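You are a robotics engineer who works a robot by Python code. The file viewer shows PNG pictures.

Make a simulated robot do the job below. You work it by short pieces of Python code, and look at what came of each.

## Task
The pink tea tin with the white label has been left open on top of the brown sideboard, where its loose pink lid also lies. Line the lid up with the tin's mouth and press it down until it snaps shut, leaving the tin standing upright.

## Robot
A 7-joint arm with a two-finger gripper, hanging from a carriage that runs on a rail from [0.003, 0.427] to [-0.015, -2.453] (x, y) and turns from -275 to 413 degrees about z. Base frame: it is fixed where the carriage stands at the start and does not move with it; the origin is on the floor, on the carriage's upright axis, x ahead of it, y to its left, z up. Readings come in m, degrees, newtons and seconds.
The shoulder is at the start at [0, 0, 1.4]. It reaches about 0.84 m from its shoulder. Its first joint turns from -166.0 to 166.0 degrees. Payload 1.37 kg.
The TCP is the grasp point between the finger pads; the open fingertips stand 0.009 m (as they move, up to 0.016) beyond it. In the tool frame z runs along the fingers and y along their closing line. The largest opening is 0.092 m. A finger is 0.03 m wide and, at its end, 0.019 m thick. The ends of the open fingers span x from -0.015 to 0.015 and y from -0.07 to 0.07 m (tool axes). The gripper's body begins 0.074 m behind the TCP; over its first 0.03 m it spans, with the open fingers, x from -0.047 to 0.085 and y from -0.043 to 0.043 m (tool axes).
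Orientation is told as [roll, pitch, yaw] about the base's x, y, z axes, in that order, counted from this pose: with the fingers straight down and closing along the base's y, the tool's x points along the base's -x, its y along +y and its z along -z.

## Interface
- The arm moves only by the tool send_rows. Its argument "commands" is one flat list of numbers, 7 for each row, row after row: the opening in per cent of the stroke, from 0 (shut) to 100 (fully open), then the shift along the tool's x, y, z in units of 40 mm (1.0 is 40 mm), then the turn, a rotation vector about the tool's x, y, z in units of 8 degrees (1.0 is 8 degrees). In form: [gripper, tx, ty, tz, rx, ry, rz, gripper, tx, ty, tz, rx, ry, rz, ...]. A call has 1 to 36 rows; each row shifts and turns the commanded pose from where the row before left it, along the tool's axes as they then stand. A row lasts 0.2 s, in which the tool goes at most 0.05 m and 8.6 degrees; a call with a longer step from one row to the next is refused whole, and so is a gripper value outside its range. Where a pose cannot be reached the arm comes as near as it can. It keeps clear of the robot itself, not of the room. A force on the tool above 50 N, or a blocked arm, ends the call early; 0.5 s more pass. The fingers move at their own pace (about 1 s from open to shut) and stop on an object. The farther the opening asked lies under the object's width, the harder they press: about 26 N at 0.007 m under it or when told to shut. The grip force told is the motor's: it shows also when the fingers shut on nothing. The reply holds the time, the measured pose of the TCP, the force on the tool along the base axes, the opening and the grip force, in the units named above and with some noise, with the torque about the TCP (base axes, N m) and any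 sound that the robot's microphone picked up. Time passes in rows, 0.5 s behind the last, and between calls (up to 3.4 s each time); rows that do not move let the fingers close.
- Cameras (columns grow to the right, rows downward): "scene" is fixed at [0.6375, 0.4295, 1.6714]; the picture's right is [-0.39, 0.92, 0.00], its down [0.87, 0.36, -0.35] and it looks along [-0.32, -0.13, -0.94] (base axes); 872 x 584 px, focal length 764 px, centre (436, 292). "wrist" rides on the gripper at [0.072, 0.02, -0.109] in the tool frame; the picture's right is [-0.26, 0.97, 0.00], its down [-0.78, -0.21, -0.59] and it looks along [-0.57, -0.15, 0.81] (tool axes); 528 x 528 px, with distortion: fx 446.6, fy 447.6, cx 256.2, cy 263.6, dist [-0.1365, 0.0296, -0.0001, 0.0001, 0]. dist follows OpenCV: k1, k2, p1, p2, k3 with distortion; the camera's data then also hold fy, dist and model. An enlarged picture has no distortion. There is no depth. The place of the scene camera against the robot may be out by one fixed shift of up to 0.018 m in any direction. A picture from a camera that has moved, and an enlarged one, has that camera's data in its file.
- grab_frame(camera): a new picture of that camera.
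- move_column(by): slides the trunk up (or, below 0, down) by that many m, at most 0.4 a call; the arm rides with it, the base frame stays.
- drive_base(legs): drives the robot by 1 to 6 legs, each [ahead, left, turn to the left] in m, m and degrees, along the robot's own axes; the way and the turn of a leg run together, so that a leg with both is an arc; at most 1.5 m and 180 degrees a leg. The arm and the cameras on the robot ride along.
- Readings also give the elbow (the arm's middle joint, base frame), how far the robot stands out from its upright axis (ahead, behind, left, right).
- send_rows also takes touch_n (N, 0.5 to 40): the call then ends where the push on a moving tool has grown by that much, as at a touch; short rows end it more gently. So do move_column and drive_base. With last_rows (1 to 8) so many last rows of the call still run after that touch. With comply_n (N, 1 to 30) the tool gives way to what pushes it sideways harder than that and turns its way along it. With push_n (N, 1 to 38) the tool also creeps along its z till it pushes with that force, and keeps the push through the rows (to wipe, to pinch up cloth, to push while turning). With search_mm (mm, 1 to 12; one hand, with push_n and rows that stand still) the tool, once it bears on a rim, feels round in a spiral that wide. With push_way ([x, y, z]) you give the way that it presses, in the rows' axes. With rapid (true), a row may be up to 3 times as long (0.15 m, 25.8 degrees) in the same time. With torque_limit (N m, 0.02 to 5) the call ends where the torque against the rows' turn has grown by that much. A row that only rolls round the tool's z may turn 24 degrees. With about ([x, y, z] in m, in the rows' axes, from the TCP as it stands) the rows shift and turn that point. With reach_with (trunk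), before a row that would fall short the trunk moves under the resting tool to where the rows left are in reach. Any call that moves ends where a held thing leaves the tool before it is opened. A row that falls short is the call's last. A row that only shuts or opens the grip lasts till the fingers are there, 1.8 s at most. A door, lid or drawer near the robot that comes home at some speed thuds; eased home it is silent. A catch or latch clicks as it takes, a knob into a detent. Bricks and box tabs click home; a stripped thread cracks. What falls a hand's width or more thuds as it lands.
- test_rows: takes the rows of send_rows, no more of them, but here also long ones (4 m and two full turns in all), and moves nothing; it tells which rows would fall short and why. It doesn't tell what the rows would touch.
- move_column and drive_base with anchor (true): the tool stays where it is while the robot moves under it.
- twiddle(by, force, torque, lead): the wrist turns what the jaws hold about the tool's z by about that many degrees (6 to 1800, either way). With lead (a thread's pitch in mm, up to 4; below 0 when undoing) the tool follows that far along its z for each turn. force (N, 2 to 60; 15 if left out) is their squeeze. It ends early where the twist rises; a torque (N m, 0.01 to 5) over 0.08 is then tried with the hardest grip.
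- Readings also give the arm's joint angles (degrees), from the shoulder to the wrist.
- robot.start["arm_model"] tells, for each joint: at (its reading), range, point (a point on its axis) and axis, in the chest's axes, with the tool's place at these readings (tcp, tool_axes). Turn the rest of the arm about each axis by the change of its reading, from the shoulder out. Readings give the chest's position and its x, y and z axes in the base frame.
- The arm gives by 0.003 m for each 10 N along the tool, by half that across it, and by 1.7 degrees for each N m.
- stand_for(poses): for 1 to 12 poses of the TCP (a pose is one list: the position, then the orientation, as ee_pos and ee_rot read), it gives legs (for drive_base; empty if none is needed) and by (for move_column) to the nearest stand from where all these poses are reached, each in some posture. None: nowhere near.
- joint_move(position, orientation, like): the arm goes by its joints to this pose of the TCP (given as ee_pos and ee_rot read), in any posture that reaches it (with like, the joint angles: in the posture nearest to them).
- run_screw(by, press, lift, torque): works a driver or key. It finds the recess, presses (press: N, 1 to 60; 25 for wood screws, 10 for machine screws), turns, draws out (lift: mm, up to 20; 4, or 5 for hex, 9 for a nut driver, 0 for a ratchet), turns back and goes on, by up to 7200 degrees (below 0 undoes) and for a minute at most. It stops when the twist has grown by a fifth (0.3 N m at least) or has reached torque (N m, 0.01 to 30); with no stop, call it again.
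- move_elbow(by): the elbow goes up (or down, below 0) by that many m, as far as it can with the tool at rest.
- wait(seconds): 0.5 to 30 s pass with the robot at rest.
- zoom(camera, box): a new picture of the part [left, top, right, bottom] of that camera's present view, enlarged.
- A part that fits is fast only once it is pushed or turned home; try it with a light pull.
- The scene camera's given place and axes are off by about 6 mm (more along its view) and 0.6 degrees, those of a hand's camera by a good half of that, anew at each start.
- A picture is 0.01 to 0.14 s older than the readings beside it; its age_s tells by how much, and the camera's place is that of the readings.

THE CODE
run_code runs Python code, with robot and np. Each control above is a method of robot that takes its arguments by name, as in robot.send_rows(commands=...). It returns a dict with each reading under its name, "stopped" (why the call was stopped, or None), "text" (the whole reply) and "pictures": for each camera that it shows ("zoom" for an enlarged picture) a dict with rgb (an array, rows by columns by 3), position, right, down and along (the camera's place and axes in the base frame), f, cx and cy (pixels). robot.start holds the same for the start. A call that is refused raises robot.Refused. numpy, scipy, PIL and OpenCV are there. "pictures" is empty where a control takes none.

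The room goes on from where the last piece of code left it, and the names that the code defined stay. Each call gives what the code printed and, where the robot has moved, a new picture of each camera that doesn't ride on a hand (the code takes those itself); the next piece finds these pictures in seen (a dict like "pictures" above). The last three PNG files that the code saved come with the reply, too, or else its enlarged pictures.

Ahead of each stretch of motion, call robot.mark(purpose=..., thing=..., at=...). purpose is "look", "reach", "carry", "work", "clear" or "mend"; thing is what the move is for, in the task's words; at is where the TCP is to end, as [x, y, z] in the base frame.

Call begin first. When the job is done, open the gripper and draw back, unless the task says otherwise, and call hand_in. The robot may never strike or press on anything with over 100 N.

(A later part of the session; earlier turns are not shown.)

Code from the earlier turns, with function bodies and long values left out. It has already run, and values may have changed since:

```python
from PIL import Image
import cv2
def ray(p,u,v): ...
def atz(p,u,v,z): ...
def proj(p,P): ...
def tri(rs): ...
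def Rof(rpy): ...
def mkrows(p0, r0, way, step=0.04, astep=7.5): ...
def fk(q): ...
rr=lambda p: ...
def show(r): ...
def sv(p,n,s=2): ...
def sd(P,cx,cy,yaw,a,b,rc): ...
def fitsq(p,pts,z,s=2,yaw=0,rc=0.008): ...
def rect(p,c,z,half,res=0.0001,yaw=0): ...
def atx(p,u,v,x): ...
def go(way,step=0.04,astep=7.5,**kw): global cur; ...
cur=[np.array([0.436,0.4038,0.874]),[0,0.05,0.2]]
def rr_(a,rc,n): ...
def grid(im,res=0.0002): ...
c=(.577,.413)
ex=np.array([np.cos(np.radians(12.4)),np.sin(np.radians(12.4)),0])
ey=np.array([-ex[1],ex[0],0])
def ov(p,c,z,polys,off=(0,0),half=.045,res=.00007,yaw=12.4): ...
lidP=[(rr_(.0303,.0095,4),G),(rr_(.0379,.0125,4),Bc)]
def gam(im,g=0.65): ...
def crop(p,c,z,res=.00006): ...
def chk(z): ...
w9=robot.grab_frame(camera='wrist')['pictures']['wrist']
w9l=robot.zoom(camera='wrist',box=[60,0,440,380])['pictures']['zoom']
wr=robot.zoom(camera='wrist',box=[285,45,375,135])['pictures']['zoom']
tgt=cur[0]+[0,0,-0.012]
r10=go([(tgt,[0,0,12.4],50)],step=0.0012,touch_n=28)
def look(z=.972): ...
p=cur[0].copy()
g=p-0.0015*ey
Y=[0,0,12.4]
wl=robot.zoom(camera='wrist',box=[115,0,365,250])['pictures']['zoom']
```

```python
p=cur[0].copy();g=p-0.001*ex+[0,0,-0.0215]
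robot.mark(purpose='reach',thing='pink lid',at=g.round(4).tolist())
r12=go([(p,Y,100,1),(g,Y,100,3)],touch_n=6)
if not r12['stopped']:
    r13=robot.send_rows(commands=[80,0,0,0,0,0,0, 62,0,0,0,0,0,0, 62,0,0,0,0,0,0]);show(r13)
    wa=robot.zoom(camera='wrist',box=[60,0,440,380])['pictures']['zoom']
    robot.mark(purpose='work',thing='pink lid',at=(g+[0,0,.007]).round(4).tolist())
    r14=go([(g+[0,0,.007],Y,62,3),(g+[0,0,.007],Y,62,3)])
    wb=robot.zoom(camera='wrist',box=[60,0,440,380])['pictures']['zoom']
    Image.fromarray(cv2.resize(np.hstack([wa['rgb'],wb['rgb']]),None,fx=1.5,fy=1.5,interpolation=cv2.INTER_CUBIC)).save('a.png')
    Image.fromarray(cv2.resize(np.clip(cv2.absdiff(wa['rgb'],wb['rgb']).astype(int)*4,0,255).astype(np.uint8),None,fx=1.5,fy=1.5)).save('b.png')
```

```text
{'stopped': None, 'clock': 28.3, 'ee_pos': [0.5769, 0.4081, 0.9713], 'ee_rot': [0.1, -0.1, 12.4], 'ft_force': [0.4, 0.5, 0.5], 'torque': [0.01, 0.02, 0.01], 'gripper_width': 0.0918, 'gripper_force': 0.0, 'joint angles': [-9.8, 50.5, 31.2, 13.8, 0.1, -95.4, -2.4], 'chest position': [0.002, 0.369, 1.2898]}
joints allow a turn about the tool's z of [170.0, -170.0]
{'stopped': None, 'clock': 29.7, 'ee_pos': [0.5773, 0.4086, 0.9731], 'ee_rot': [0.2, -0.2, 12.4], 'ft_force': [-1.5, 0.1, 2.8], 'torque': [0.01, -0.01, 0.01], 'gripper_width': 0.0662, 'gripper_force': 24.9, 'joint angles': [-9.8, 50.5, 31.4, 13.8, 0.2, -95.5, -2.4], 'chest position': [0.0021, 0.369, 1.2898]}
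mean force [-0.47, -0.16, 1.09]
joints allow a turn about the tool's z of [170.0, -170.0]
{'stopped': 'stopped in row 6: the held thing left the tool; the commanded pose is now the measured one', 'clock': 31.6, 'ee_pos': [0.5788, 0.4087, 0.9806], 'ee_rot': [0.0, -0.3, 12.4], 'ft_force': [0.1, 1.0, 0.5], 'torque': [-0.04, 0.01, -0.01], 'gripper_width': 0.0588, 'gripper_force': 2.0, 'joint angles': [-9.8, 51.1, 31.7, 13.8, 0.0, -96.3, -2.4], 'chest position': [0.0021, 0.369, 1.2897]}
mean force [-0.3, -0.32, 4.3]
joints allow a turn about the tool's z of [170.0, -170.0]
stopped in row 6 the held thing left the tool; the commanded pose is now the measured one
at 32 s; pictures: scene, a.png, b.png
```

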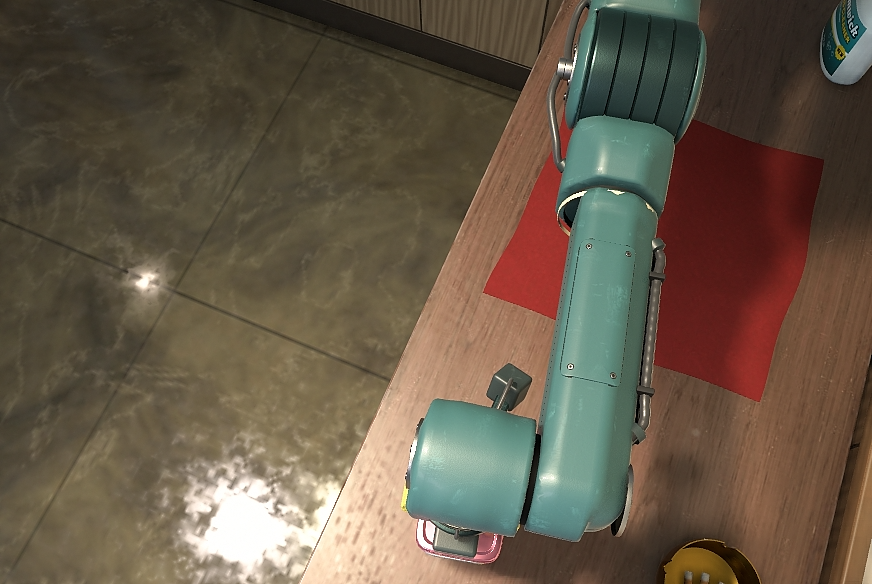

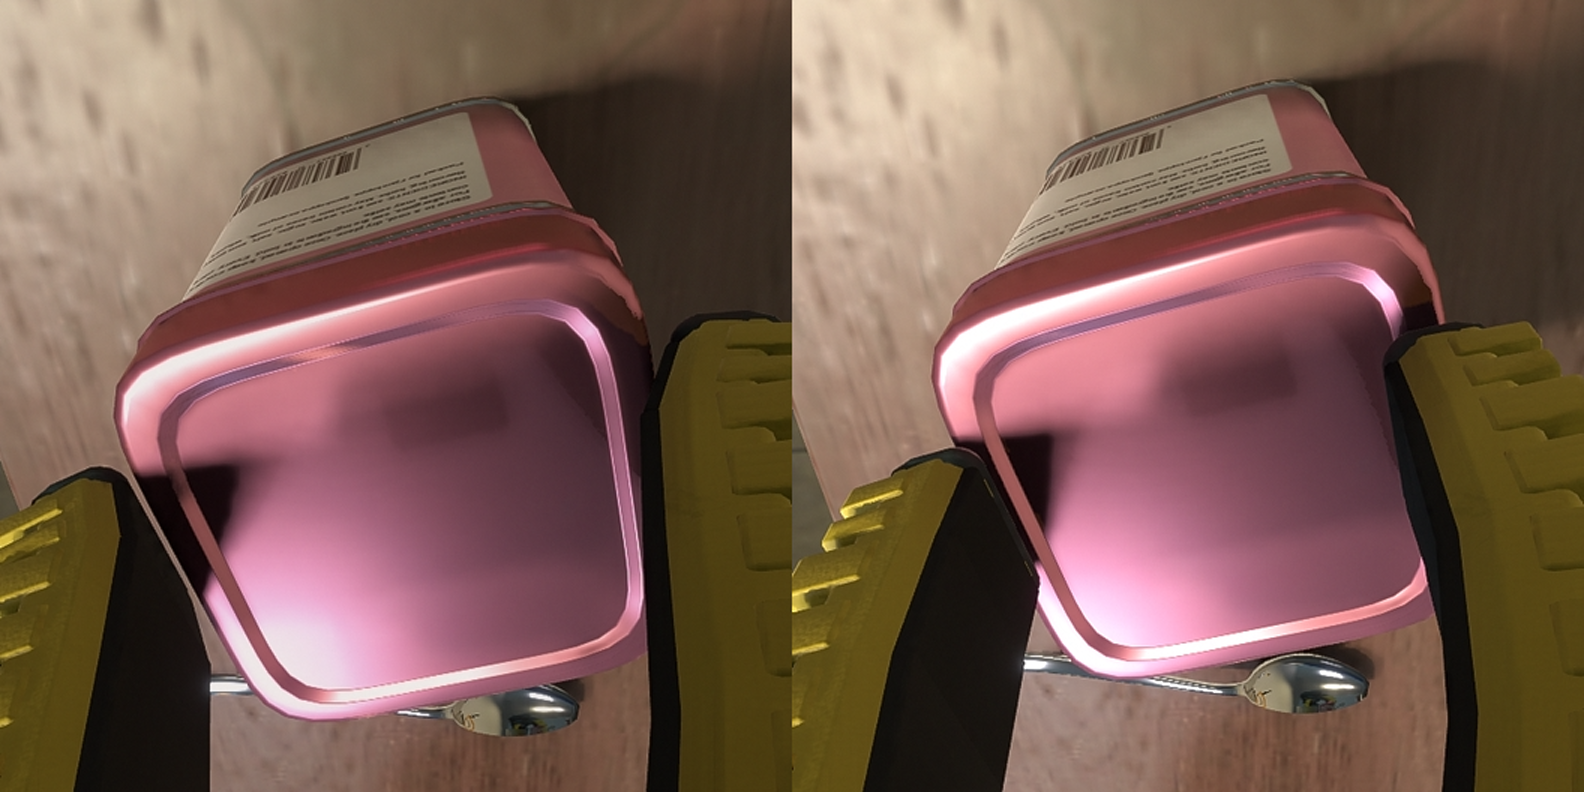

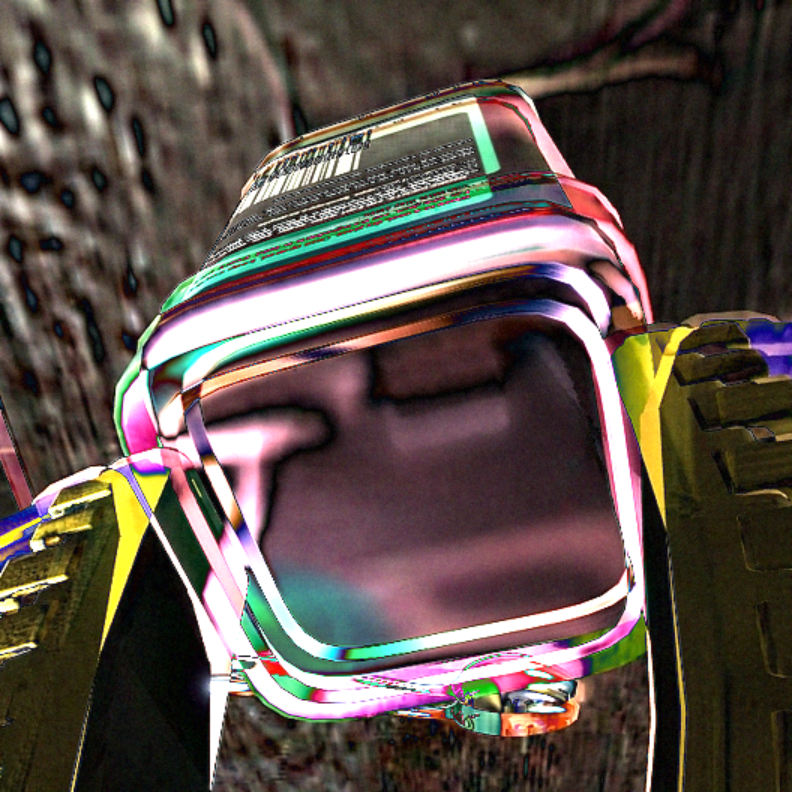

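```python
p=cur[0].copy()
end=[0.515,0.408,1.08]
robot.mark(purpose='clear',thing='pink tea tin',at=end)
r15=go([(p+[0,0,.012],Y,62,1),(p+[0,0,.035],Y,100,1),(end,Y,100)],step=0.03);print(r15['text'])
w=robot.grab_frame(camera='wrist')['pictures']['wrist'];sv(w,'a.png',1.5)
u,v=proj(w,[[.575,.412,.945]])[0]
wz=robot.zoom(camera='wrist',box=[int(u-135),max(0,int(v-135)),int(u+135),max(0,int(v-135))+270])['pictures']['zoom'];sv(wz,'b.png')
sv(robot.zoom(camera='scene',box=[385,463,541,568])['pictures']['zoom'],'c.png',1)
```

```text
{'stopped': None, 'clock': 33.2, 'ee_pos': [0.5138, 0.407, 1.0804], 'ee_rot': [-0.1, -0.5, 12.4], 'ft_force': [0.6, -0.3, -0.3], 'torque': [-0.01, 0.02, 0.01], 'gripper_width': 0.0917, 'gripper_force': 0.1, 'joint angles': [-10.8, 30.5, 64.7, 21.6, 0.0, -116.2, -1.3], 'chest position': [0.0021, 0.369, 1.2898]}
joints allow a turn about the tool's z of [170.0, -170.0]
clock: 33.2
ee_pos: [0.5138, 0.407, 1.0804]
ee_rot: [-0.1, -0.5, 12.4]
ft_force: [0.6, -0.3, -0.3]
torque: [-0.01, 0.02, 0.01]
gripper_width: 0.0917
gripper_force: 0.1
joint angles: [-10.8, 30.5, 64.7, 21.6, 0.0, -116.2, -1.3]
elbow: [0.2317, 0.4119, 1.2002]
joints allow a turn about the tool's z of: [170.0, -170.0]
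trunk travel left (down, up): [-0.328, 0.332]
robot x, y, heading: [0.0023, 0.3696, 0.2]
stands out: [0.56, 0.094, 0.139, 0.094]
chest position: [0.0021, 0.369, 1.2898]
chest axes: [[1.0, 0.0031, 0.0], [-0.0031, 1.0, 0.0], [0.0, 0.0, 1.0]]
at 33 s; pictures: scene, a.png, b.png, c.png
```

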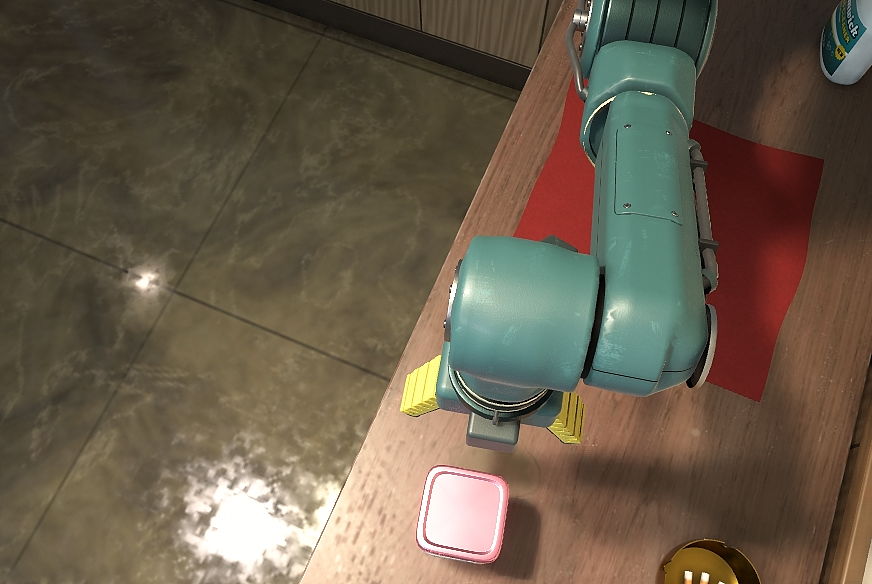

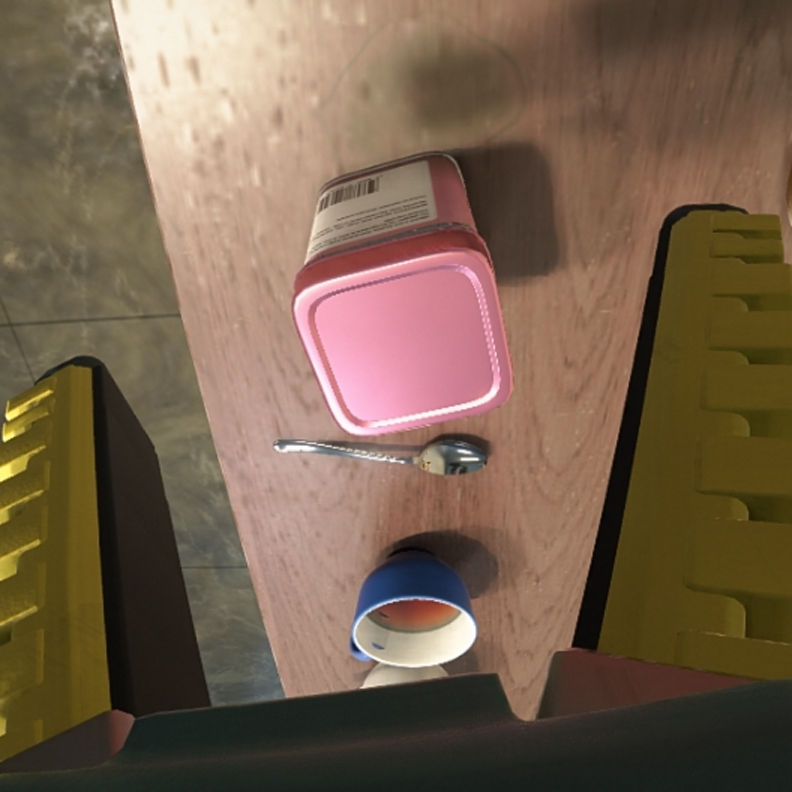

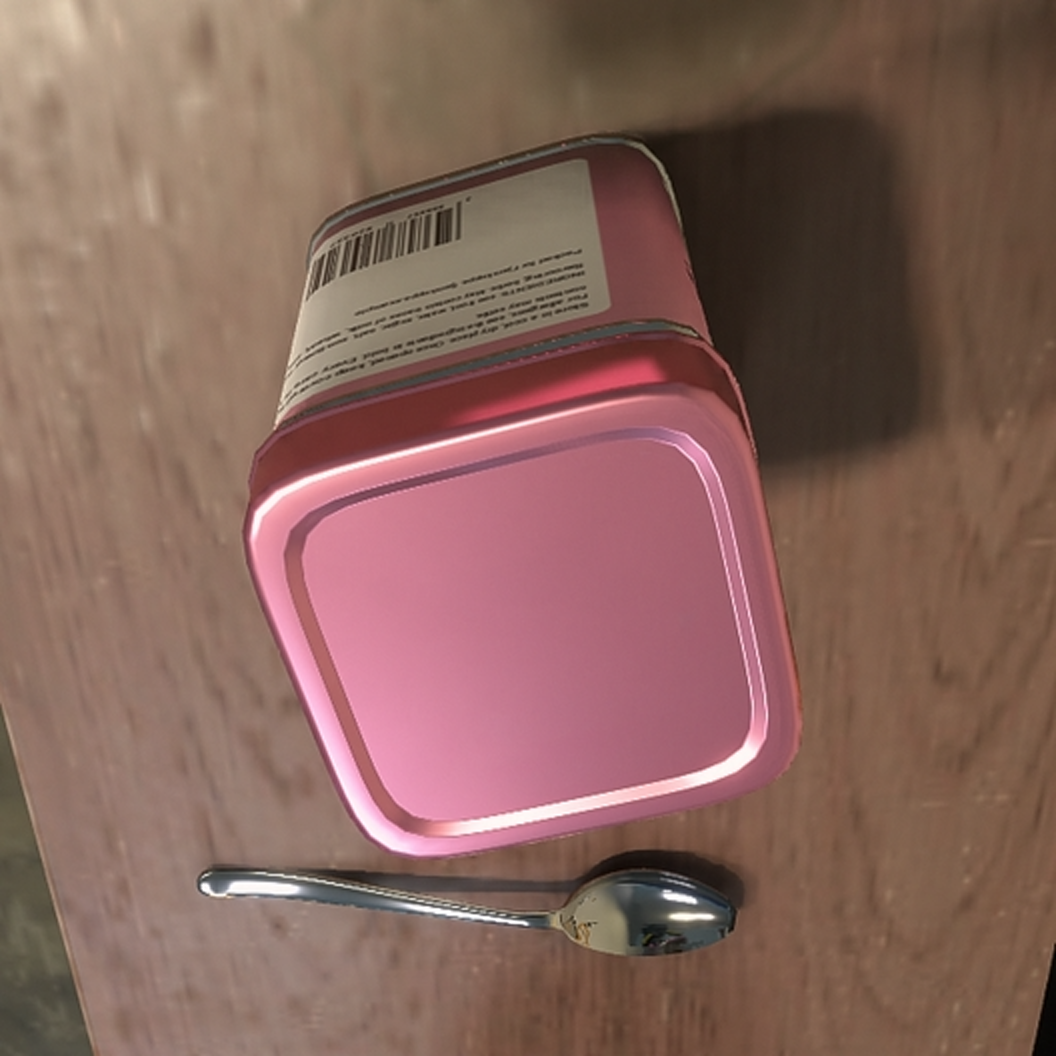

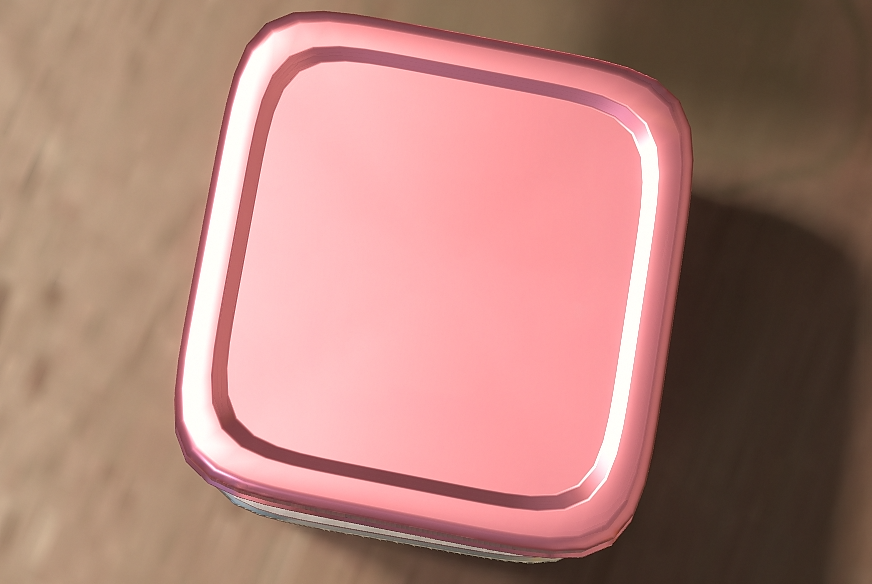

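Request:
hand_in()

```text
Handed in.
```

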